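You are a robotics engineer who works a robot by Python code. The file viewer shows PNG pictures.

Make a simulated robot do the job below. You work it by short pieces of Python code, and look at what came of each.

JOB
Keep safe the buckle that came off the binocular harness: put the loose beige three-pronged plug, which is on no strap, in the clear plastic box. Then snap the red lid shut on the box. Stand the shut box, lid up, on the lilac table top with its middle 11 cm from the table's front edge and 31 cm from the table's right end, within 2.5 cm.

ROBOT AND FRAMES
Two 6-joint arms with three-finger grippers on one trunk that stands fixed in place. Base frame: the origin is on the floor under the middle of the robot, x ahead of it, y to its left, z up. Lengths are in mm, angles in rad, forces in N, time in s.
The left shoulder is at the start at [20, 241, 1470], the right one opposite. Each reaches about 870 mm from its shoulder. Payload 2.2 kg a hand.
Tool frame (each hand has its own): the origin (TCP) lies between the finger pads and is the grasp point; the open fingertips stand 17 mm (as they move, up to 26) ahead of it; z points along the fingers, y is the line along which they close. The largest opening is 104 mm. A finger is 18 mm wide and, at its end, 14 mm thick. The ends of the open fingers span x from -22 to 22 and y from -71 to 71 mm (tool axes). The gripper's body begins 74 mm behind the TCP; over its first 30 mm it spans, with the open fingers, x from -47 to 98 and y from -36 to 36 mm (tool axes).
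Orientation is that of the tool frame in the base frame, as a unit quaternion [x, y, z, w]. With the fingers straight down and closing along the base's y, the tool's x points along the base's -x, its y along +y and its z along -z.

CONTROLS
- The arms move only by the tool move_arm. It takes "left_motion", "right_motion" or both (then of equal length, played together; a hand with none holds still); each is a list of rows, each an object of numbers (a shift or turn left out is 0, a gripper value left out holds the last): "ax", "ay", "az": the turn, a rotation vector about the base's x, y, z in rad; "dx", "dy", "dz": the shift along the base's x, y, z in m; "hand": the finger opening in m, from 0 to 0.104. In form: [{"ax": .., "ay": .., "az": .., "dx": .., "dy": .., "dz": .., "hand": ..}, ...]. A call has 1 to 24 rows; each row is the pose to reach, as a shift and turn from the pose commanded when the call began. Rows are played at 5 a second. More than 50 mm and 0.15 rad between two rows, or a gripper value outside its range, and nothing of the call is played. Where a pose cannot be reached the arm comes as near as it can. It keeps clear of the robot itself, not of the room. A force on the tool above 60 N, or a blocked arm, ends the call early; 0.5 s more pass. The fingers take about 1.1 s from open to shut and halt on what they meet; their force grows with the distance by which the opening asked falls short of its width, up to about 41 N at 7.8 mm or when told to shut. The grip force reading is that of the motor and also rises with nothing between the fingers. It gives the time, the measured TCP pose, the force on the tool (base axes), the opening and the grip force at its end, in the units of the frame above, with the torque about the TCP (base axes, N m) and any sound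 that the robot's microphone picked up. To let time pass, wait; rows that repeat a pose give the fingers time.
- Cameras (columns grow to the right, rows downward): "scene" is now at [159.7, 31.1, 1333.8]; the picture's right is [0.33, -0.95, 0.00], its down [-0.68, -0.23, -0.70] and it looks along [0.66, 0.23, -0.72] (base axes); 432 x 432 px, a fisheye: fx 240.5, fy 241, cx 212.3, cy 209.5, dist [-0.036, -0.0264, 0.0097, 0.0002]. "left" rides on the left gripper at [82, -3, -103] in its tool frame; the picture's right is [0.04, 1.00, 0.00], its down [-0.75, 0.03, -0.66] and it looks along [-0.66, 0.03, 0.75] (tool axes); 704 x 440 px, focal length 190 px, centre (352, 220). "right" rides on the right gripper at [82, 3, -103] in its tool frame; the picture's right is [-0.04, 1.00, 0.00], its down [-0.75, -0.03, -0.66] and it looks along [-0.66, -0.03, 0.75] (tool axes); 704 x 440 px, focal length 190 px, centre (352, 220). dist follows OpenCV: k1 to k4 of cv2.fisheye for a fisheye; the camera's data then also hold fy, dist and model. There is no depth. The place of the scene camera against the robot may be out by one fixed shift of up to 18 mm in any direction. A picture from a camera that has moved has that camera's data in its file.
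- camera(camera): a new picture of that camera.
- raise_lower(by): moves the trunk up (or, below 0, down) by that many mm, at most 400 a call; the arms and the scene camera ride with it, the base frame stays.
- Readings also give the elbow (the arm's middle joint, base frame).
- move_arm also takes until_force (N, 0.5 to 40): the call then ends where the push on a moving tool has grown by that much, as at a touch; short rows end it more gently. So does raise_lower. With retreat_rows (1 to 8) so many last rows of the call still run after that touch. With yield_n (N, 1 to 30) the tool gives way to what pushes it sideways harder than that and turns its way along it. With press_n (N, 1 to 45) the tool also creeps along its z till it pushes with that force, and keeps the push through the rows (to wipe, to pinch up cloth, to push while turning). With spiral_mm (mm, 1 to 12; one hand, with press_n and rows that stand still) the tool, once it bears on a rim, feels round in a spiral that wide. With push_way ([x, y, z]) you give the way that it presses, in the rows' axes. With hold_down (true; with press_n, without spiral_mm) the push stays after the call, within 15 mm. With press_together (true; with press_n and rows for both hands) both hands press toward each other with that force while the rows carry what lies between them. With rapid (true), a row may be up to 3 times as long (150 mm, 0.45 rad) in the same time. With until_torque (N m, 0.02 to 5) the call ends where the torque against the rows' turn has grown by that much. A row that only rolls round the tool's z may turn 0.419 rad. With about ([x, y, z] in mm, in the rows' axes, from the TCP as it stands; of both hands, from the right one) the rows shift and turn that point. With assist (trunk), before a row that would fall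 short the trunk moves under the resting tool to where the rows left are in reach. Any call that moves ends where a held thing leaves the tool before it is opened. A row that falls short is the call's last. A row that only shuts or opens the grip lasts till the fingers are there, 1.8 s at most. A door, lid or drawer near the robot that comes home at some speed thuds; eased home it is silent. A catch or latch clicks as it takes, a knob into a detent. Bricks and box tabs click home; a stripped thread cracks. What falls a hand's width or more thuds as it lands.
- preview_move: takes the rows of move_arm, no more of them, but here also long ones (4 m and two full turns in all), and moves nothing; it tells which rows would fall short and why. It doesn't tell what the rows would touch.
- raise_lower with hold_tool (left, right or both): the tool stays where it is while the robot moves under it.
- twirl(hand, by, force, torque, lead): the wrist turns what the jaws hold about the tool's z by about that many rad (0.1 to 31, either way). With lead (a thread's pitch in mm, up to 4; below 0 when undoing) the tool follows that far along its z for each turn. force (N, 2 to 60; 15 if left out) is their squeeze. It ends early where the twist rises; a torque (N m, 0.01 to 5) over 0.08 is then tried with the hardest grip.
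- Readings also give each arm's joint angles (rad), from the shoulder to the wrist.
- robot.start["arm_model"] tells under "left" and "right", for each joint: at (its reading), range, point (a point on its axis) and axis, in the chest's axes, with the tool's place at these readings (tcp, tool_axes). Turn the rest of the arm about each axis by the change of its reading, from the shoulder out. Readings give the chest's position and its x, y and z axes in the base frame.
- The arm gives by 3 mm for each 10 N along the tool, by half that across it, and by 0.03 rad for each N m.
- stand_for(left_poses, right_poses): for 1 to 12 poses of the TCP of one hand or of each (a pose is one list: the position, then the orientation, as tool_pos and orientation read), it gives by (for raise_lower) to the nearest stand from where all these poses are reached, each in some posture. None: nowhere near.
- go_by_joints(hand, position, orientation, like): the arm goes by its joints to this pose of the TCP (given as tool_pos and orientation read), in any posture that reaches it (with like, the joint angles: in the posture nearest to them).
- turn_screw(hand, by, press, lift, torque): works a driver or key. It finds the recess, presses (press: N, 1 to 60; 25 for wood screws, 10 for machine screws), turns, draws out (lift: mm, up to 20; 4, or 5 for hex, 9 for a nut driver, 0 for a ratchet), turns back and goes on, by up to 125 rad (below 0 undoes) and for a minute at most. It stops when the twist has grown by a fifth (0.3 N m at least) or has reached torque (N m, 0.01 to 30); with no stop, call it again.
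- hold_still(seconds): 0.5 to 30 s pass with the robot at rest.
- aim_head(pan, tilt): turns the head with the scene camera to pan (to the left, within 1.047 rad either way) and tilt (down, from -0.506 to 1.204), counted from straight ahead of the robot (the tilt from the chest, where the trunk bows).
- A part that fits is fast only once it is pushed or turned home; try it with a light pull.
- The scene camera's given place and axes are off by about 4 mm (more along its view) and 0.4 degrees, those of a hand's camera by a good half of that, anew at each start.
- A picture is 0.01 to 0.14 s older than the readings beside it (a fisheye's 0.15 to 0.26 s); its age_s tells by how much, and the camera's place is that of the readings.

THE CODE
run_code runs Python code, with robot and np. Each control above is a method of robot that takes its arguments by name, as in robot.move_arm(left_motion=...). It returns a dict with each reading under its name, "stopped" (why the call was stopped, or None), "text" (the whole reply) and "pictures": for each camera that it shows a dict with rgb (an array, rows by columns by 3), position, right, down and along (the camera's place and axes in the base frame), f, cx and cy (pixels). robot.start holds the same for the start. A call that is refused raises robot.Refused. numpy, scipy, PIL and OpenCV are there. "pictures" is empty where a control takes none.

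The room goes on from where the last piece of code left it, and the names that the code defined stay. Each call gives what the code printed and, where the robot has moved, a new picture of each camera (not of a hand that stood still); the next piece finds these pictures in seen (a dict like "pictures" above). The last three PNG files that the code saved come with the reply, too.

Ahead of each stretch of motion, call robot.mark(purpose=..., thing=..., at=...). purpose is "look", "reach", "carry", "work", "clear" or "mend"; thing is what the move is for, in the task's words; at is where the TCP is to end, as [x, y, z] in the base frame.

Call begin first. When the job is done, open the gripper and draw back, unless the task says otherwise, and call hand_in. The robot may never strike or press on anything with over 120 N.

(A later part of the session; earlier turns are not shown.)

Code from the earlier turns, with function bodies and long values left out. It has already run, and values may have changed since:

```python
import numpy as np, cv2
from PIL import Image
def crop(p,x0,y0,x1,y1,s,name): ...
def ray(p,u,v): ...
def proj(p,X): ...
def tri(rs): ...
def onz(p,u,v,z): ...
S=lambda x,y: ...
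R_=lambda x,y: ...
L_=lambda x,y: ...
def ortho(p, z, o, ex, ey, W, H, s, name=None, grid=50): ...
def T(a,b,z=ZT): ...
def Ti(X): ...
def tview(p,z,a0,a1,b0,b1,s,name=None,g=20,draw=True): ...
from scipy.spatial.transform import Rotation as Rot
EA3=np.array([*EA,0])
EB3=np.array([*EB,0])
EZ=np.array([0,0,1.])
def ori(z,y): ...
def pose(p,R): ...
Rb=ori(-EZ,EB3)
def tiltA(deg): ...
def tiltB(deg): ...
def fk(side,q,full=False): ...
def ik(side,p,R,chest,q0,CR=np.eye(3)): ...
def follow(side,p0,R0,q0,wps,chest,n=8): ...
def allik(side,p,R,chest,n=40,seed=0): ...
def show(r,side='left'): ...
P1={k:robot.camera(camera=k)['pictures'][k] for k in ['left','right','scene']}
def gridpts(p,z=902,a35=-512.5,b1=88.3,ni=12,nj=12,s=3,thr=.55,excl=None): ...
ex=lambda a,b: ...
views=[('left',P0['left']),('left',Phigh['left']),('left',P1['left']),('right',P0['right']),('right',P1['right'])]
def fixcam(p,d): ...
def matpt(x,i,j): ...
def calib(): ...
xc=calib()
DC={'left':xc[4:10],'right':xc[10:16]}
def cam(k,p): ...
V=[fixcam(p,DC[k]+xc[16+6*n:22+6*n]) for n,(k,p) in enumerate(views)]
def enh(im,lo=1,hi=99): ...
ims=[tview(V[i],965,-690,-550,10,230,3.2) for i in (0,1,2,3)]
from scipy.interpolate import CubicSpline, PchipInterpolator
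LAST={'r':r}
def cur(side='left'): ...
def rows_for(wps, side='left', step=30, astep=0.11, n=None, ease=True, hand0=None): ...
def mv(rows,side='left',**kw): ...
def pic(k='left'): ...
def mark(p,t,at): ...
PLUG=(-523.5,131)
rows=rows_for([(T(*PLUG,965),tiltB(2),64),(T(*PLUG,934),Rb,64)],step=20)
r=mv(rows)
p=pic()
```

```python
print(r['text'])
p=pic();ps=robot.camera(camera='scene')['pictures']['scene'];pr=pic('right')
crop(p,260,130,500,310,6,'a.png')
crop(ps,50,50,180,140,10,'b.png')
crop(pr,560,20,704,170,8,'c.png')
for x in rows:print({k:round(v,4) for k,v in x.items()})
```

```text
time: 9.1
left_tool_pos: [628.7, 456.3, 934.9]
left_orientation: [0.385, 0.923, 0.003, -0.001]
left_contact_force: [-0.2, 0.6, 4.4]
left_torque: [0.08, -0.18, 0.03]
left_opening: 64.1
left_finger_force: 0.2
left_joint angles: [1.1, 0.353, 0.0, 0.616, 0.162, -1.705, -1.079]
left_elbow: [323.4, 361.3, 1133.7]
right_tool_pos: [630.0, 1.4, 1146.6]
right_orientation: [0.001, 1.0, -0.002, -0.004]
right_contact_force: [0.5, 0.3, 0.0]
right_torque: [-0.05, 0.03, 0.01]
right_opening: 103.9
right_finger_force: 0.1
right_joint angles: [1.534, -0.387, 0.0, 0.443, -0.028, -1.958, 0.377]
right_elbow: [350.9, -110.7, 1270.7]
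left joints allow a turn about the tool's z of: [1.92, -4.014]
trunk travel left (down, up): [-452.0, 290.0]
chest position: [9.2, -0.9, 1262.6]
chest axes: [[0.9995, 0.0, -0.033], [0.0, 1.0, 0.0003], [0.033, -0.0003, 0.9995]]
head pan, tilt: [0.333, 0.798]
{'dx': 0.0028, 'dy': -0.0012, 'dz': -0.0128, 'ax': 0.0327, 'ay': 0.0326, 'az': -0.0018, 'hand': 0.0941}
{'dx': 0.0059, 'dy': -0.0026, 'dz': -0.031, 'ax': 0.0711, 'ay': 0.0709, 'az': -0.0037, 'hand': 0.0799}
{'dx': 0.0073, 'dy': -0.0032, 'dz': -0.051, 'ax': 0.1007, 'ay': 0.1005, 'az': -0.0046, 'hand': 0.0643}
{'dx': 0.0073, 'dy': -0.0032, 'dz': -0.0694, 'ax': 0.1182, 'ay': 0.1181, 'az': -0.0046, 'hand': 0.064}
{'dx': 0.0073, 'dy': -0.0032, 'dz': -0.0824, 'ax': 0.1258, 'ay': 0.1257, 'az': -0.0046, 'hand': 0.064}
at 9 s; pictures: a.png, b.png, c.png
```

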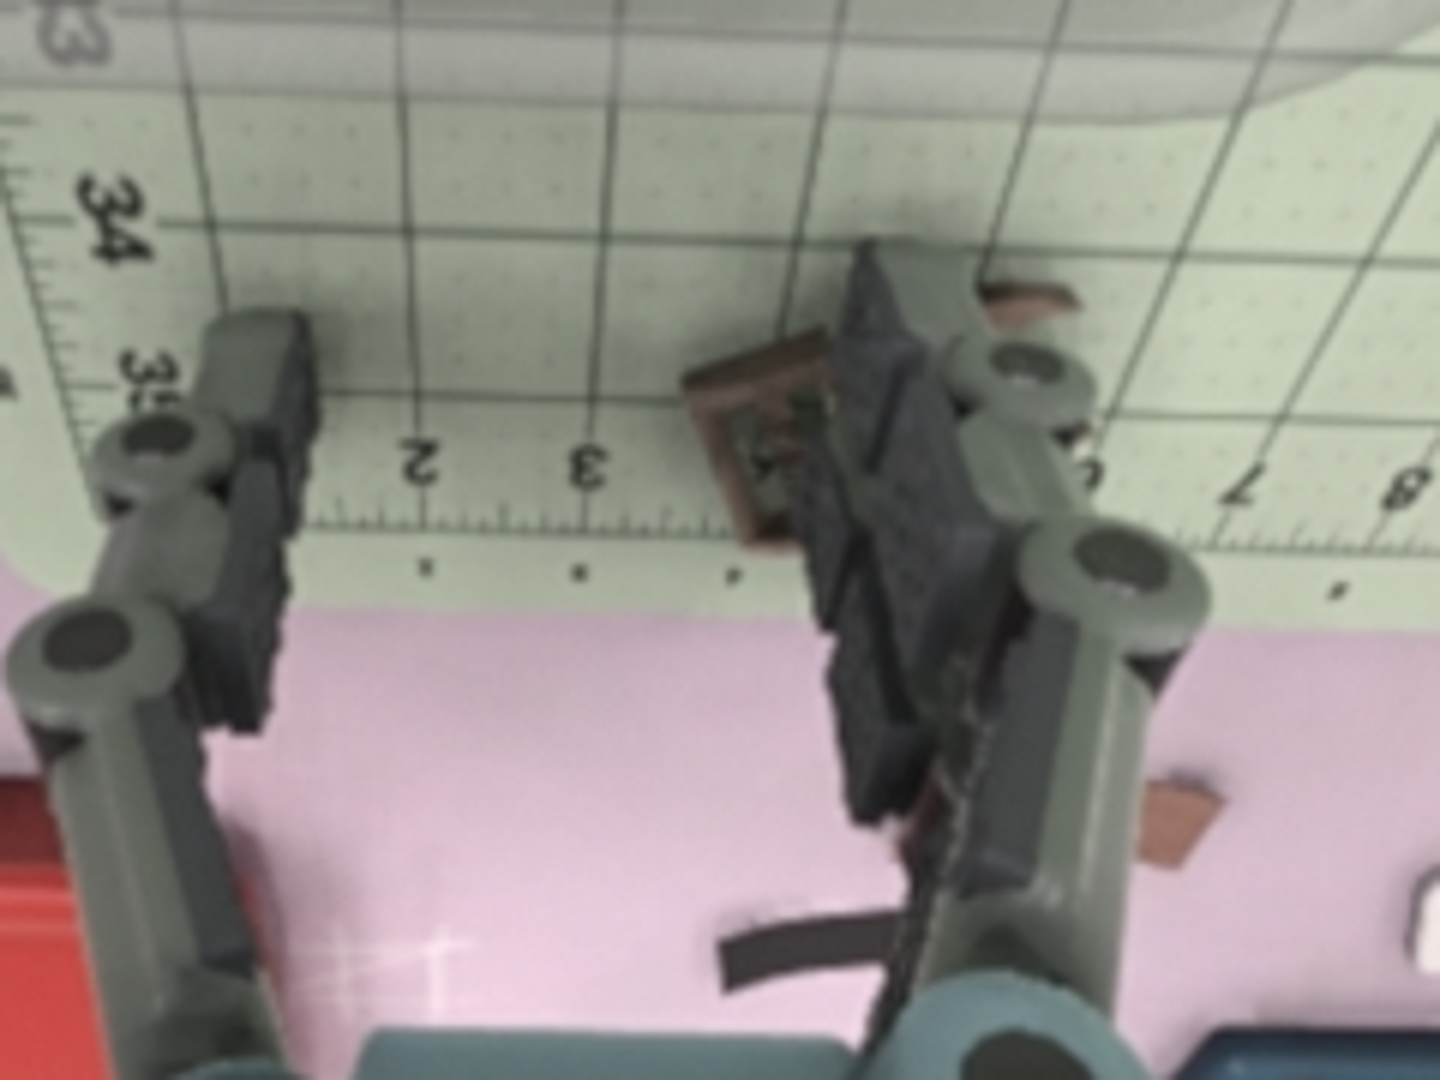

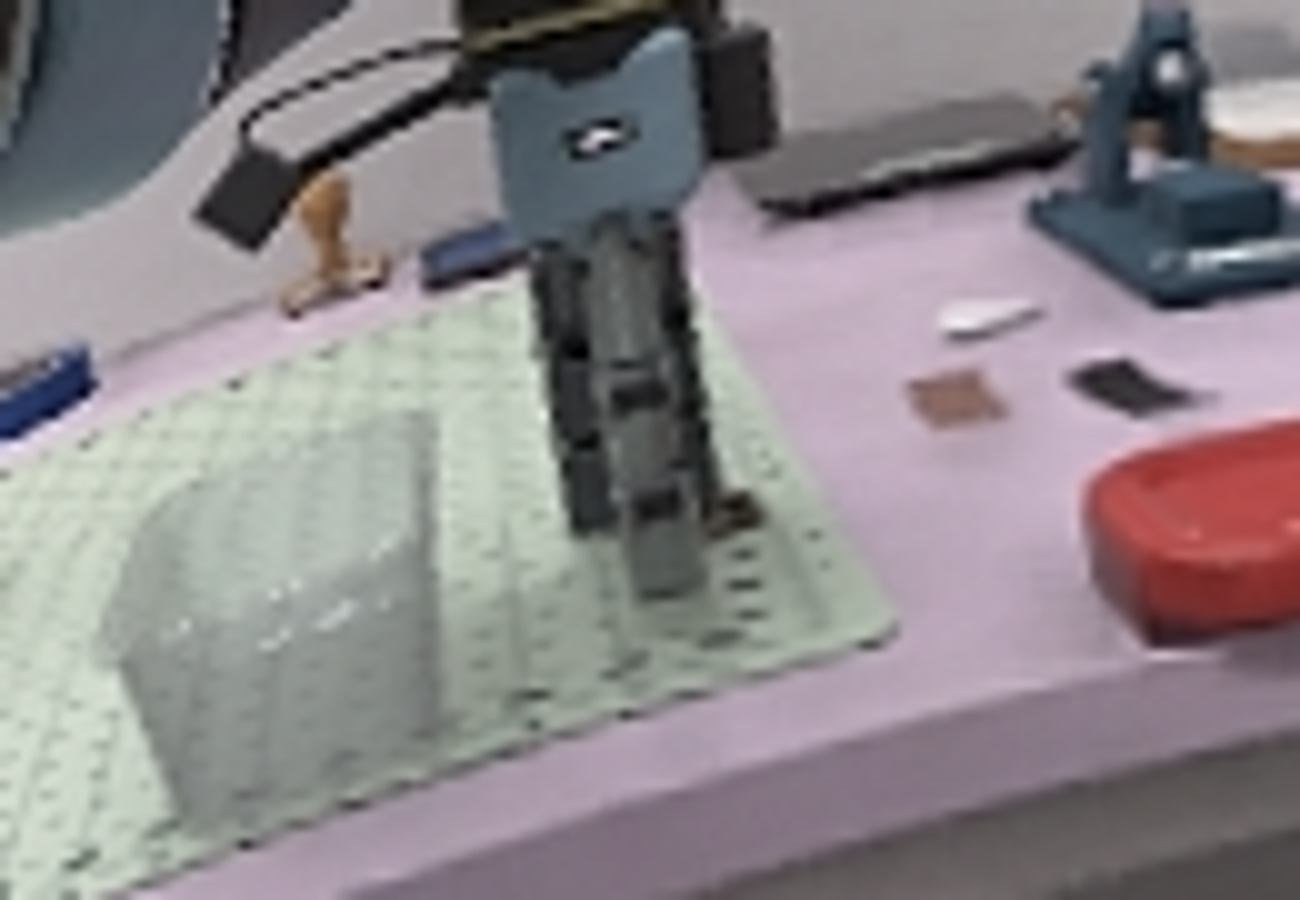

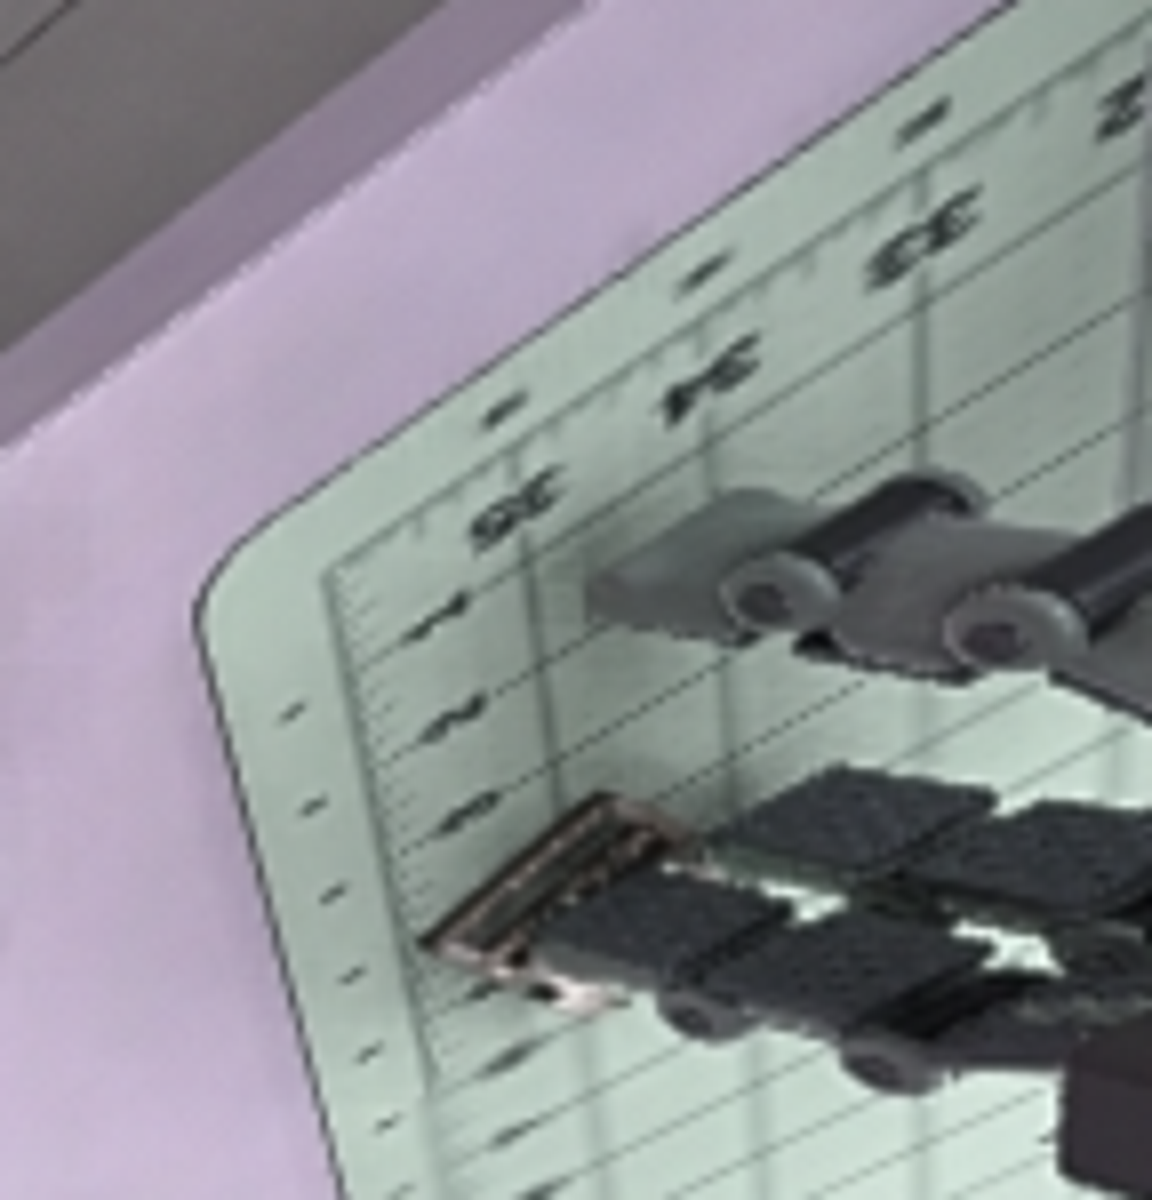

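```python
def chest():
    r=LAST['r'];return np.array(r['chest position']),np.array(r['chest axes']).T
def ikc(p,R,q=None,dz=0,dx=0):
    c,CR=chest();return ik('left',p,R,c+[dx,0,dz],LAST['r']['left_joint angles'] if q is None else q,CR)
def dirT(deg): t=np.radians(deg);return EA3*np.cos(t)+EB3*np.sin(t)
def oriT(yaw,tx=0,ty=0):
    # closing axis at table angle yaw; tx: fingers lean toward -tool x ; ty: toward +tool y
    R=ori(-EZ,dirT(yaw));return R*Rot.from_euler('yx',[-np.radians(tx),-np.radians(ty)])
print(ikc(*cur()[:2]),oriT(90,10).as_quat(),tiltB(10).as_quat())
NP=T(-511.6,180,926)
for dz in [0,-60,-120]:
    for tx,ty in [(0,0),(4,0),(4,2),(8,2),(12,2)]:
        q,e=ikc(NP,oriT(112.6,tx,ty),dz=dz);print(dz,tx,ty,q,round(e,1))
for tx in [0,4,8]:
    print(tx,robot.stand_for(left_poses=[pose(NP,oriT(112.6,tx))])['text'])
    rows=rows_for([(NP,oriT(112.6,tx),None)],n=3)
    print(robot.preview_move(left_motion=rows)['text'])
```

```text
(array([ 1.1 ,  0.35,  0.  ,  0.61,  0.16, -1.7 , -1.08]), np.float64(1.817521508817806e-11)) [ 0.38  0.92 -0.03  0.08] [ 0.38  0.92 -0.03  0.08]
0 0 0 [ 1.31  0.36  0.    0.18  0.1  -1.4  -0.74] 23.3
0 4 0 [ 1.31  0.37  0.    0.18  0.15 -1.37 -0.76] 16.1
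0 4 2 [ 1.31  0.36  0.    0.18  0.13 -1.36 -0.75] 12.7
0 8 2 [ 1.3   0.38  0.    0.18  0.18 -1.33 -0.78] 5.6
0 12 2 [ 1.22  0.4   0.    0.32  0.27 -1.37 -0.78] 0.0
-60 0 0 [ 1.41  0.36  0.    0.18  0.07 -1.51 -0.75] 17.5
-60 4 0 [ 1.4   0.38  0.    0.18  0.12 -1.48 -0.76] 10.2
-60 4 2 [ 1.4   0.37  0.    0.18  0.09 -1.47 -0.75] 6.7
-60 8 2 [ 1.35  0.39  0.    0.28  0.17 -1.49 -0.77] 0.0
-60 12 2 [ 1.2   0.41  0.    0.54  0.28 -1.57 -0.74] 0.0
-120 0 0 [ 1.5   0.36  0.    0.18  0.04 -1.6  -0.75] 15.4
-120 4 0 [ 1.5   0.38  0.    0.18  0.09 -1.58 -0.76] 8.0
-120 4 2 [ 1.5   0.37  0.    0.18  0.06 -1.57 -0.76] 4.5
-120 8 2 [ 1.38  0.39  0.    0.4   0.16 -1.64 -0.75] 0.0
-120 12 2 [ 1.27  0.42  0.    0.6   0.26 -1.69 -0.73] 0.0
0 by: None
left hand would fall short: row 2, 3 (row 2: the arm is stretched; short by 18.0 mm and 0.157 rad; the last pose is in reach with the trunk moved by -200.0 mm; with assist the robot looks for a place from which the rows are in reach)
4 by: None
left hand would fall short: row 2, 3 (row 2: the arm is stretched; short by 14.0 mm and 0.122 rad; the last pose is in reach with the trunk moved by -100.0 mm; with assist the robot looks for a place from which the rows are in reach)
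8 by: None
left hand would fall short: row 2, 3 (row 2: the arm is stretched; short by 7.0 mm and 0.052 rad; the last pose is in reach with the trunk moved by -50.0 mm; with assist the robot looks for a place from which the rows are in reach)
at 9 s; pictures: scene
```

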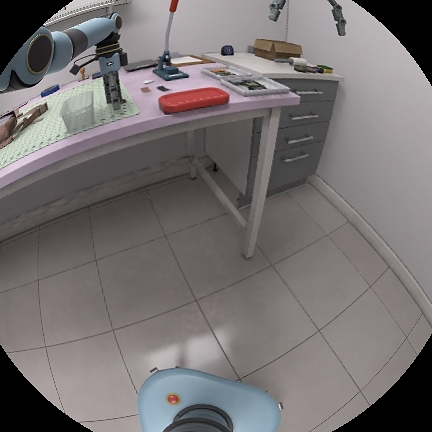

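```python
p0,R0,_=cur()
h=T(-511.6,180,952)-9*dirT(112.6)
rows=rows_for([(p0+[0,0,12],R0,66),(h,oriT(112.6,10,3),72)],step=14,astep=.09)
print(len(rows),ikc(h,oriT(112.6,10,3)),robot.preview_move(left_motion=rows)['text'])
mark('mend','loose beige three-pronged plug',h)
r=mv(rows)
r=robot.raise_lower(by=-90,hold_tool='left');LAST['r']=r;show(r);show(r,'right')
p=pic();P2=p;tview(p,907,-570,-450,120,240,7,'a.png',g=10)
```

```text
7 (array([ 1.16,  0.39,  0.  ,  0.53,  0.24, -1.52, -0.73]), np.float64(4.5277460734884213e-13)) every row is in reach
stopped None t 11.1
  tool_pos [666.3, 474.4, 948.7]
  orientation [0.196, 0.977, 0.006, 0.09]
  contact_force [-0.1, 0.3, 0.8]
  torque [-0.01, -0.01, 0.01]
  opening 72.1
  finger_force 0.1
  joint angles [1.168, 0.384, 0.0, 0.513, 0.243, -1.517, -0.731]
  table [-508.48  172.32  948.7 ] chest [9.9, -0.4, 1262.5] [[0.9994, 0.0, -0.0336], [0.0, 1.0, -0.0002], [0.0336, 0.0002, 0.9994]]
stopped None t 13.2
  tool_pos [666.4, 474.9, 949.1]
  orientation [0.197, 0.976, 0.005, 0.09]
  contact_force [-0.2, 0.0, -0.8]
  torque [0.04, 0.0, -0.03]
  opening 72.1
  finger_force 0.2
  joint angles [1.23, 0.412, 0.0, 0.757, 0.255, -1.778, -0.693]
  table [-508.76  172.74  949.1 ] chest [20.2, 0.5, 1171.8] [[0.9972, 0.0, -0.0751], [0.0, 1.0, -0.0003], [0.0751, 0.0003, 0.9972]]
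stopped None t 13.2
  tool_pos [636.1, 1.8, 1032.7]
  orientation [0.0, 1.0, 0.001, -0.025]
  contact_force [-0.1, 0.5, 0.4]
  torque [0.03, 0.0, 0.02]
  opening 103.9
  finger_force 0.1
  joint angles [1.527, -0.387, 0.0, 0.457, -0.026, -1.963, 0.375]
  table [-195.65 -183.21 1032.7 ] chest [20.2, 0.5, 1171.8] [[0.9972, 0.0, -0.0751], [0.0, 1.0, -0.0003], [0.0751, 0.0003, 0.9972]]
at 13 s; pictures: scene, right, left, a.png
```

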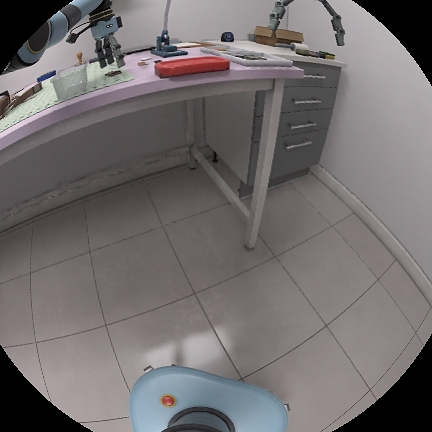

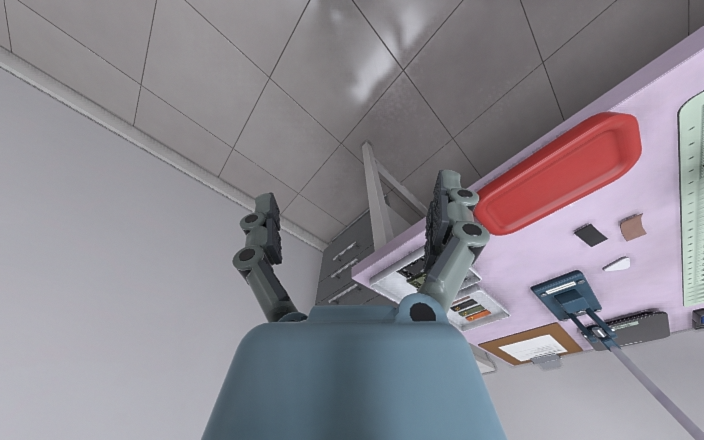

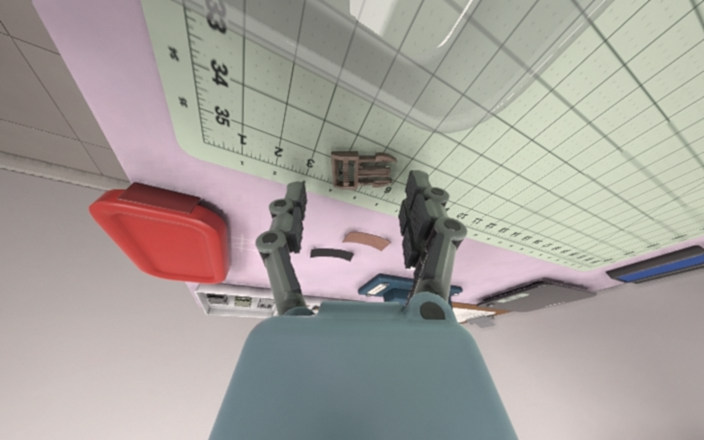

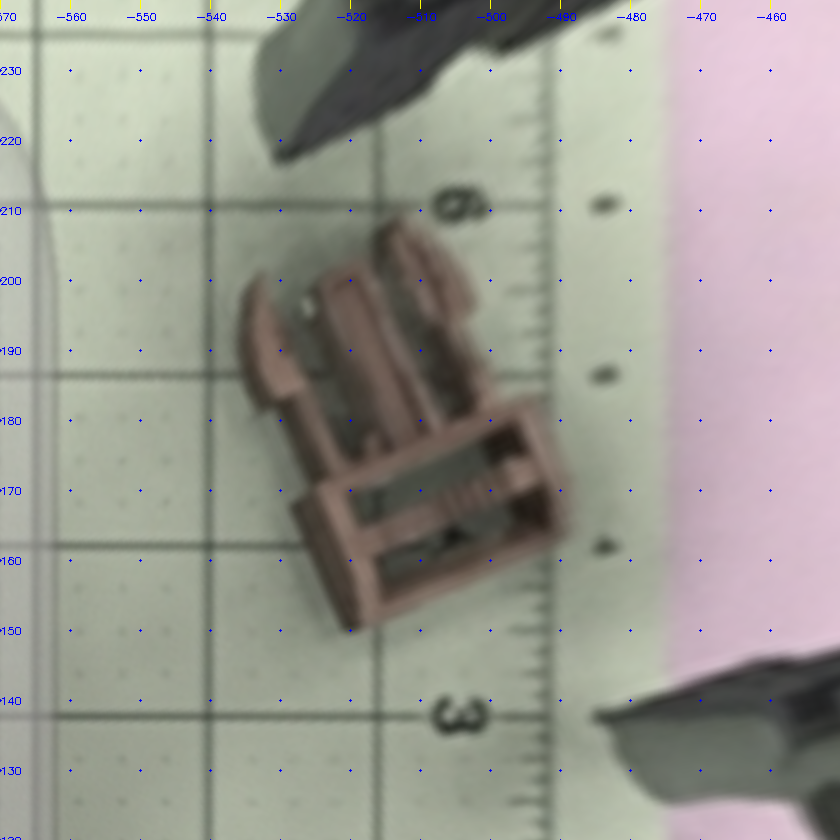

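```python
g=T(-512.7,181.2,925)-2*dirT(113.3)
for tx,ty in [(0,0),(2,1),(3,1),(4,1.5)]: print(tx,ty,ikc(g,oriT(113.3,tx,ty)))
Rg=oriT(113.3,3,1)
g=g-1.3*dirT(23.3)
rows=rows_for([(g+[0,0,12],Rg,64),(g+[0,0,-4],Rg,63)],step=5,astep=.04,ease=False)
print(len(rows),robot.preview_move(left_motion=rows)['text'])
if 'every row' in robot.preview_move(left_motion=rows)['text']:
    mark('reach','loose beige three-pronged plug',g)
    r=mv(rows,until_force=3)
    p=pic();crop(p,260,130,500,310,5,'a.png')
```

```text
0 0 (array([ 1.5 ,  0.37,  0.  ,  0.18,  0.05, -1.59, -0.74]), np.float64(8.066103247889325))
2 1 (array([ 1.5 ,  0.37,  0.  ,  0.18,  0.06, -1.57, -0.74]), np.float64(2.62140408588498))
3 1 (array([ 1.5 ,  0.37,  0.  ,  0.18,  0.08, -1.56, -0.75]), np.float64(0.768627342480105))
4 1.5 (array([ 1.4 ,  0.38,  0.  ,  0.37,  0.12, -1.64, -0.73]), np.float64(7.413743607776569e-13))
8 every row is in reach
stopped stopped in row 8 (left hand): the force on the tool changed by as much as was asked; the commanded pose now lies on the row's line, as far along as the tool got t 15.4
  tool_pos [667.6, 482.3, 927.7]
  orientation [0.189, 0.982, 0.004, 0.026]
  contact_force [0.1, 0.4, 0.4]
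  torque [-0.03, 0.03, 0.03]
  opening 63.3
  finger_force 0.1
  joint angles [1.454, 0.377, 0.0, 0.281, 0.093, -1.621, -0.74]
  table [-513.14  178.83  927.7 ] chest [19.8, 0.4, 1170.3] [[0.9971, 0.0, -0.076], [0.0, 1.0, -0.0001], [0.076, 0.0001, 0.9971]]
at 15 s; pictures: scene, left, a.png
```

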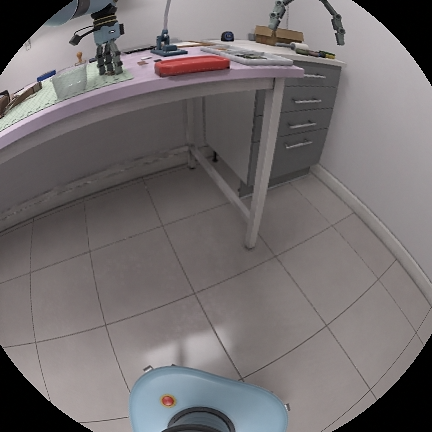

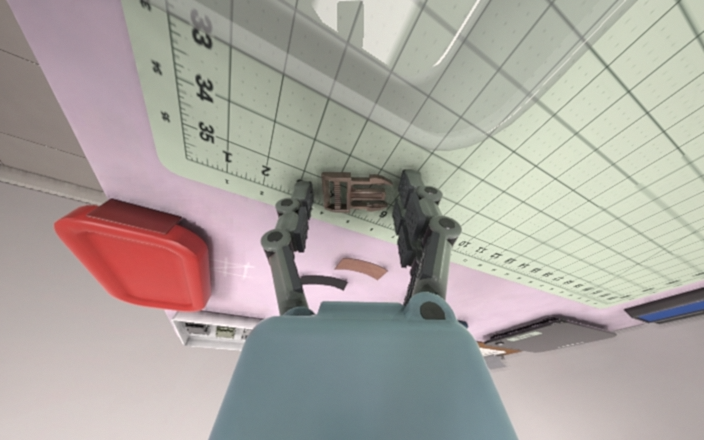

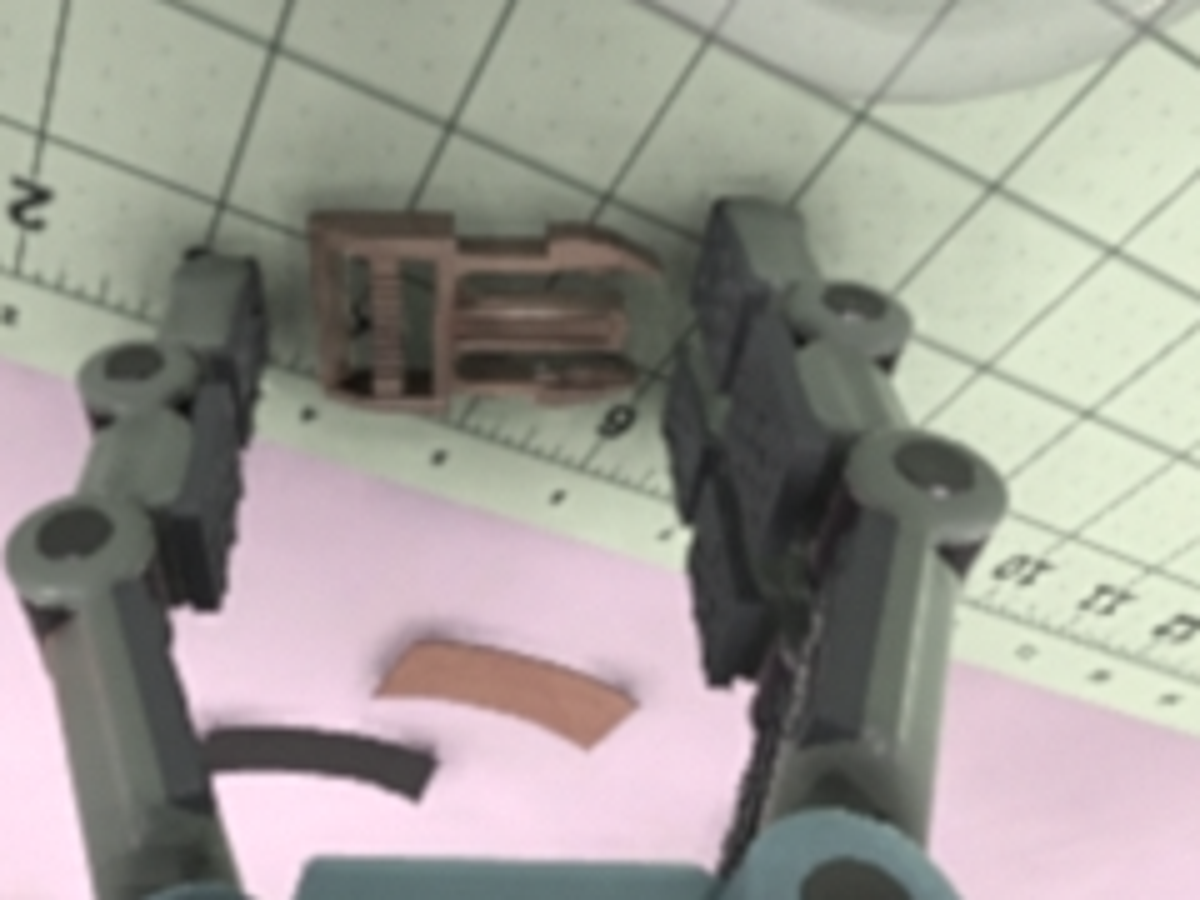

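```python
r=mv([dict(hand=.056),dict(hand=.050),dict(hand=.0465),dict(hand=.0465)])
p=pic();crop(p,260,130,500,310,5,'a.png')
```

```text
stopped None t 17.0
  tool_pos [667.9, 480.9, 927.1]
  orientation [0.189, 0.982, 0.004, 0.029]
  contact_force [1.4, -0.2, 1.9]
  torque [-0.06, 0.01, 0.0]
  opening 51.7
  finger_force 26.4
  joint angles [1.426, 0.379, 0.0, 0.337, 0.105, -1.648, -0.737]
  table [-511.94  178.05  927.1 ] chest [19.8, 0.4, 1170.3] [[0.9971, 0.0, -0.0761], [0.0, 1.0, -0.0001], [0.0761, 0.0001, 0.9971]]
at 17 s; pictures: scene, left, a.png
```

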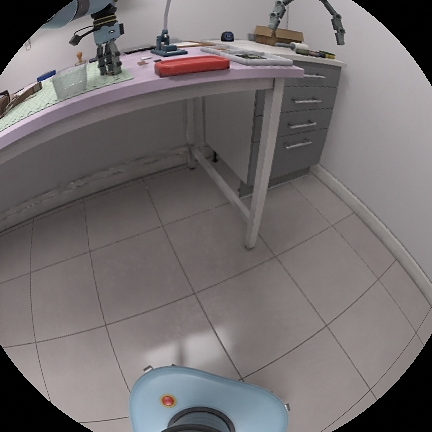

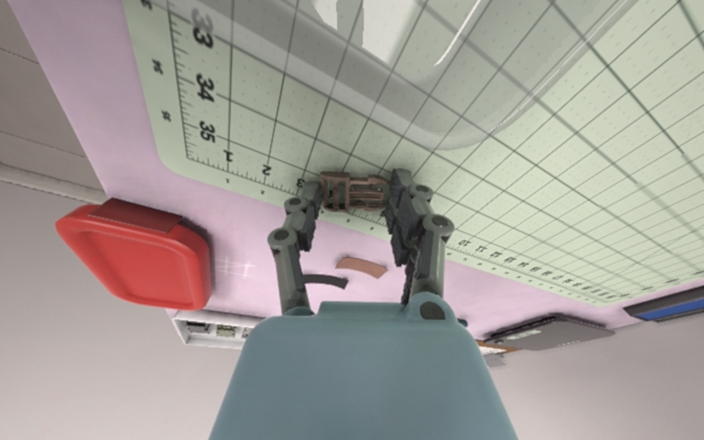

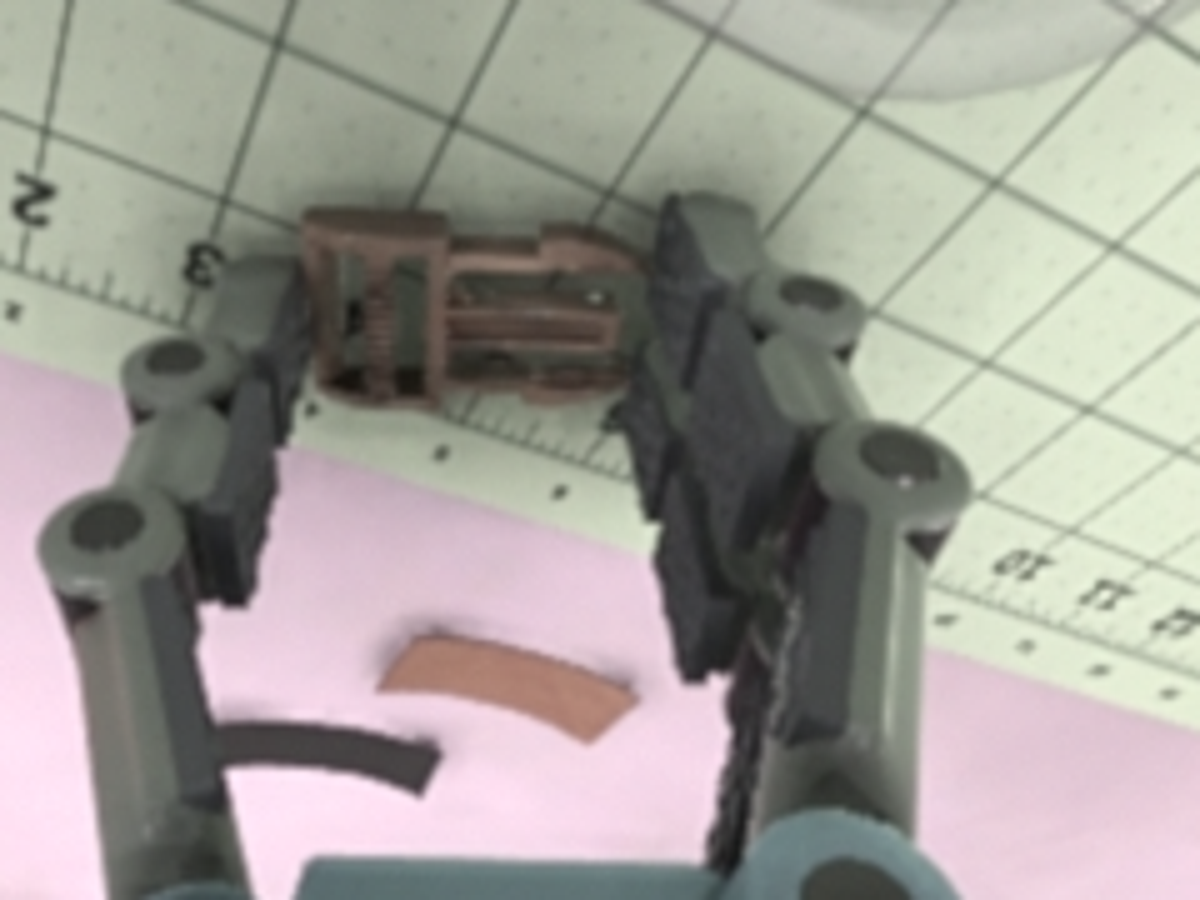

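```python
def CH(dz):
    t=np.interp(dz,[-300,-210,0],[.0755,.0333,-0.0]);x=np.interp(dz,[-300,-210,0],[20,9.4,1.5])
    return np.array([x,0,1471.5+dz]),Rot.from_euler('y',t).as_matrix()
qq=[1,.4,0,.8,.3,-1.8,-1]
BOX=(-620.5,114.3);LID=(-333,26.5)
for dz in [-300,-255,-210,-180]:
    c,CR=CH(dz);print('==',dz)
    for nm,p_,R in [('overbox8',T(*BOX,1000),oriT(90,8,3)),('inbox3',T(*BOX,930),oriT(90,3,1)),('overlid',T(*LID,990),oriT(90,10)),('lid5',T(*LID,930),oriT(90,5)),('lid10',T(*LID,930),oriT(90,10)),('lidbox5',T(*BOX,1000),oriT(180,5)),('lidbox10',T(*BOX,1000),oriT(180,10)),('tgt25',T(-310,110,965),oriT(140,25)),('tgt15off',T(-310,110,965)-30*dirT(50),oriT(140,15))]:
        q,e=ik('left',p_,R,c,qq,CR);print(nm,q,round(e,1))
```

```text
== -300
overbox8 [ 0.87  0.76  0.    1.41  0.8  -2.01 -0.86] 24.2
inbox3 [ 0.84  0.66  0.    1.29  0.6  -2.01 -0.96] 13.5
overlid [ 1.27  0.06  0.    0.88  0.16 -1.95 -0.77] 0.0
lid5 [ 1.24  0.03  0.    0.76  0.08 -1.86 -0.79] 0.0
lid10 [ 1.17  0.06  0.    0.88  0.16 -1.85 -0.78] 0.0
lidbox5 [ 0.85  0.73  0.    1.45  0.65 -2.01  0.67] 41.3
lidbox10 [ 0.83  0.72  0.    1.51  0.59 -2.01  0.67] 32.2
tgt25 [ 1.26  0.07  0.    0.76  0.01 -1.51  0.03] 0.0
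tgt15off [ 1.3   0.07  0.    0.71  0.02 -1.68  0.03] 0.0
== -255
overbox8 [ 0.84  0.69  0.    1.33  0.68 -2.01 -0.92] 7.0
inbox3 [ 0.81  0.61  0.    1.21  0.52 -1.97 -1.  ] 0.0
overlid [ 1.2   0.06  0.    0.83  0.16 -1.86 -0.78] 0.0
lid5 [ 1.2   0.03  0.    0.65  0.08 -1.73 -0.8 ] 0.0
lid10 [ 1.12  0.06  0.    0.79  0.16 -1.74 -0.8 ] 0.0
lidbox5 [ 0.83  0.65  0.    1.35  0.52 -2.01  0.61] 22.6
lidbox10 [ 0.8   0.64  0.    1.43  0.47 -2.01  0.62] 13.6
tgt25 [ 1.21  0.07  0.    0.67  0.01 -1.39  0.03] 0.0
tgt15off [ 1.25  0.07  0.    0.62  0.02 -1.56  0.03] 0.0
== -210
overbox8 [ 0.78  0.66  0.    1.27  0.63 -1.94 -0.96] 0.0
inbox3 [ 0.75  0.58  0.    1.13  0.49 -1.86 -1.02] 0.0
overlid [ 1.14  0.05  0.    0.75  0.16 -1.74 -0.8 ] 0.0
lid5 [ 1.2   0.03  0.    0.46  0.08 -1.56 -0.81] 0.0
lid10 [ 1.1   0.05  0.    0.65  0.15 -1.6  -0.82] 0.0
lidbox5 [ 0.81  0.59  0.    1.26  0.42 -2.01  0.57] 0.9
lidbox10 [ 0.76  0.59  0.    1.36  0.4  -1.97  0.6 ] 0.0
tgt25 [ 1.2   0.07  0.    0.51  0.01 -1.24  0.03] 0.0
tgt15off [ 1.25  0.07  0.    0.45  0.02 -1.4   0.03] 0.0
== -180
overbox8 [ 0.73  0.64  0.    1.24  0.62 -1.88 -0.97] 0.0
inbox3 [ 0.72  0.56  0.    1.08  0.48 -1.79 -1.04] 0.0
overlid [ 1.12  0.05  0.    0.7   0.15 -1.67 -0.81] 0.0
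lid5 [ 1.28  0.03  0.    0.18  0.07 -1.38 -0.83] 0.8
lid10 [ 1.1   0.05  0.    0.54  0.15 -1.5  -0.83] 0.0
lidbox5 [ 0.77  0.57  0.    1.24  0.41 -1.95  0.57] 0.0
lidbox10 [ 0.71  0.58  0.    1.33  0.39 -1.9   0.6 ] 0.0
tgt25 [ 1.23  0.06  0.    0.35  0.01 -1.11  0.03] 0.0
tgt15off [ 1.33  0.06  0.    0.18  0.01 -1.22  0.03] 0.0
at 17 s; pictures: none, as the robot has not moved
```

```python
p0,R0,_=cur()
mark('carry','loose beige three-pronged plug',T(*BOX,931))
rows=rows_for([(p0+[0,0,6]-2*dirT(70),R0,None),(T(-522,160,940),oriT(108,4,1.5),None)],step=9)
r=mv(rows)
if r['left_opening']>49 and r['stopped'] is None:
    r=robot.raise_lower(by=90);LAST['r']=r;show(r)
p=pic();P3=p
```

```text
stopped None t 18.3
  tool_pos [648.7, 475.9, 940.3]
  orientation [0.232, 0.972, 0.005, 0.034]
  contact_force [0.5, 0.0, -0.1]
  torque [0.03, 0.01, 0.03]
  opening 51.7
  finger_force 26.5
  joint angles [1.237, 0.405, 0.0, 0.731, 0.194, -1.855, -0.777]
  table [-521.98  160.94  940.3 ] chest [20.0, 0.4, 1170.3] [[0.9971, 0.0, -0.0763], [0.0, 1.0, -0.0001], [0.0763, 0.0001, 0.9971]]
stopped None t 20.1
  tool_pos [647.5, 476.3, 1028.8]
  orientation [0.232, 0.972, 0.005, 0.034]
  contact_force [0.8, 0.4, -0.3]
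  torque [-0.01, 0.01, -0.05]
  opening 51.7
  finger_force 26.2
  joint angles [1.265, 0.389, 0.0, 0.602, 0.159, -1.791, -0.792]
  table [-523.11  160.37 1028.8 ] chest [10.0, 1.2, 1258.3] [[0.9994, 0.0, -0.0352], [0.0, 1.0, -0.0003], [0.0352, 0.0003, 0.9994]]
at 20 s; pictures: scene, right, left
```

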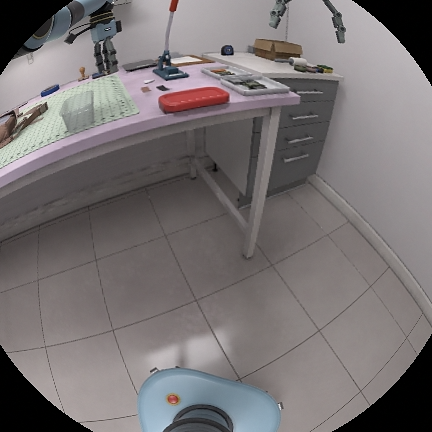

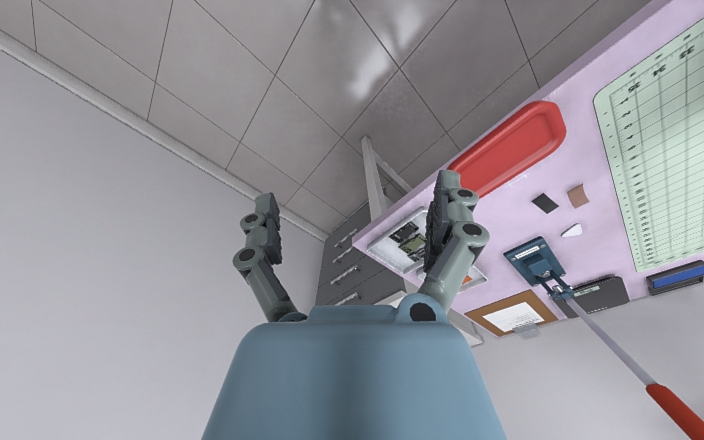

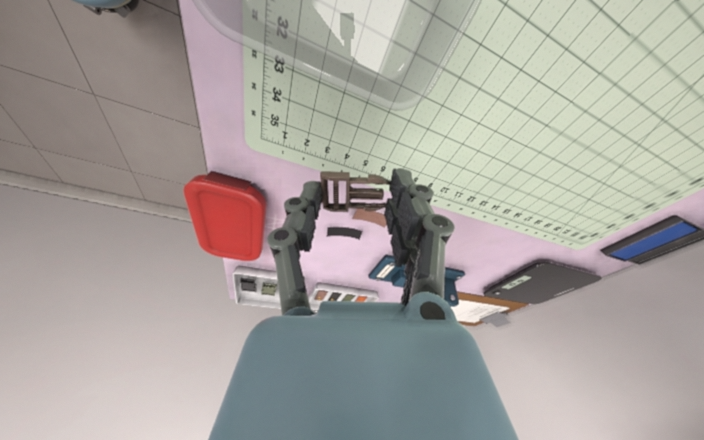

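```python
rows=rows_for([(T(-585,130,1018),oriT(96,6,2.5),None),(T(-621,114,1000),oriT(90,7,2.5),None)],step=24)
print(robot.preview_move(left_motion=rows)['text'])
r=mv(rows)
p=pic();P4=p
tview(p,959,-690,-540,10,220,5,'a.png',g=10)
```

```text
every row is in reach
stopped None t 21.8
  tool_pos [545.9, 511.9, 1000.2]
  orientation [0.383, 0.921, -0.002, 0.067]
  contact_force [-0.3, 0.2, -0.8]
  torque [-0.01, -0.03, 0.02]
  opening 51.7
  finger_force 25.9
  joint angles [0.789, 0.653, 0.0, 1.272, 0.614, -1.965, -0.956]
  table [-620.13  113.7  1000.2 ] chest [9.5, 1.0, 1258.4] [[0.9994, -0.0001, -0.0348], [0.0001, 1.0, -0.0001], [0.0348, 0.0001, 0.9994]]
at 22 s; pictures: scene, left, a.png
```

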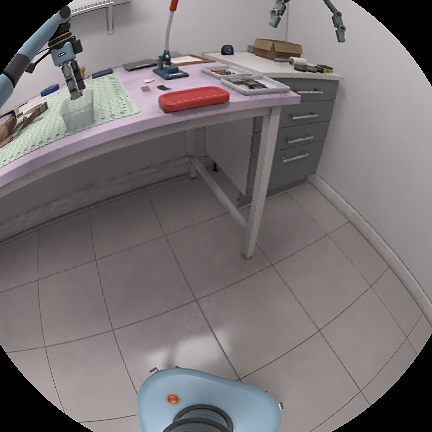

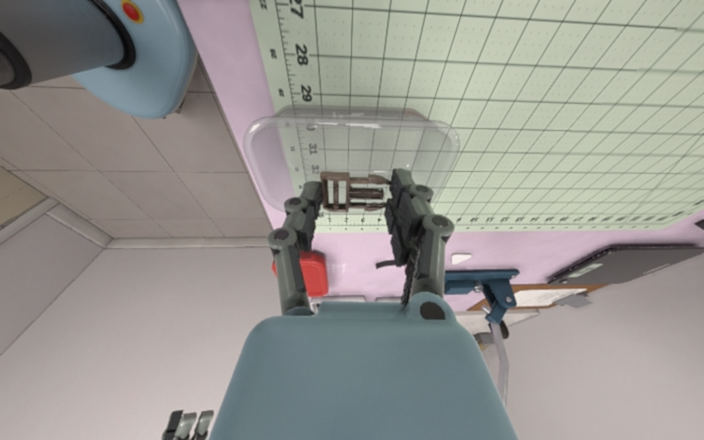

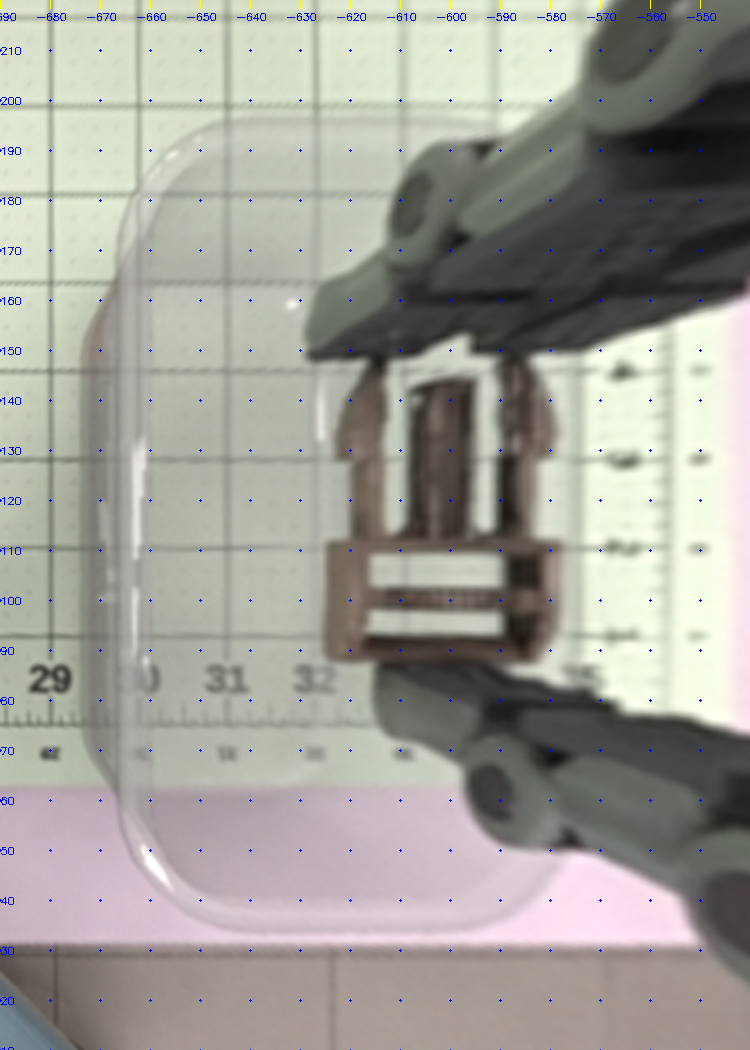

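```python
Rin=oriT(90,3,1)
r=mv(rows_for([(T(-621.5,114.5,942),Rin,None)],step=16))
r=mv([dict(dz=-.003*i) for i in range(1,7)],until_force=2.5)
p=pic();P5=p
```

```text
stopped None t 23.1
  tool_pos [545.6, 513.2, 941.9]
  orientation [0.384, 0.923, -0.002, 0.025]
  contact_force [-0.3, -0.2, -0.2]
  torque [-0.04, 0.01, 0.0]
  opening 51.7
  finger_force 26.6
  joint angles [0.766, 0.588, 0.0, 1.154, 0.494, -1.899, -1.019]
  table [-621.26  114.41  941.9 ] chest [8.9, 0.0, 1259.0] [[0.9994, 0.0, -0.0348], [0.0, 1.0, -0.0003], [0.0348, 0.0003, 0.9994]]
stopped stopped in row 5 (left hand): the force on the tool changed by as much as was asked; the commanded pose now lies on the row's line, as far along as the tool got t 24.7
  tool_pos [546.0, 513.2, 932.4]
  orientation [0.384, 0.923, -0.001, 0.026]
  contact_force [0.5, -0.4, -0.6]
  torque [-0.03, 0.01, 0.0]
  opening 51.7
  finger_force 26.8
  joint angles [0.752, 0.583, 0.0, 1.143, 0.49, -1.876, -1.023]
  table [-620.98  114.69  932.4 ] chest [8.7, -0.2, 1259.0] [[0.9994, 0.0, -0.0346], [0.0, 1.0, -0.0002], [0.0346, 0.0002, 0.9994]]
at 25 s; pictures: scene, left
```

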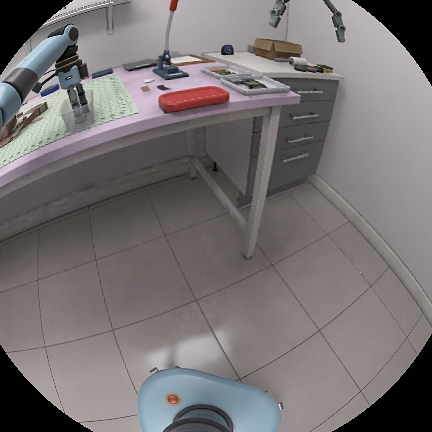

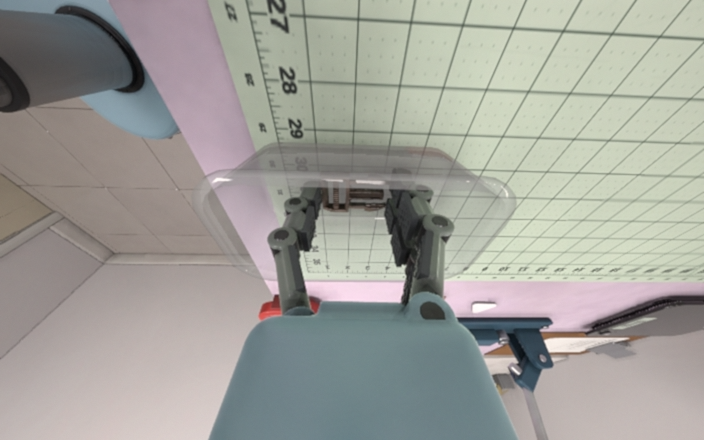

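```python
crop(P2,70,165,250,300,7,'a.png')
ps=robot.camera(camera='scene')['pictures']['scene']
acc=np.mean([np.asarray(robot.camera(camera='scene')['pictures']['scene']['rgb'],float) for _ in range(4)],0)
ps=dict(ps);ps['rgb']=acc.astype(np.uint8)
crop(ps,145,75,245,125,12,'b.png')
PR2=pic('right');crop(PR2,430,80,590,210,8,'c.png')
```

```text
at 25 s; pictures: a.png, b.png, c.png
```

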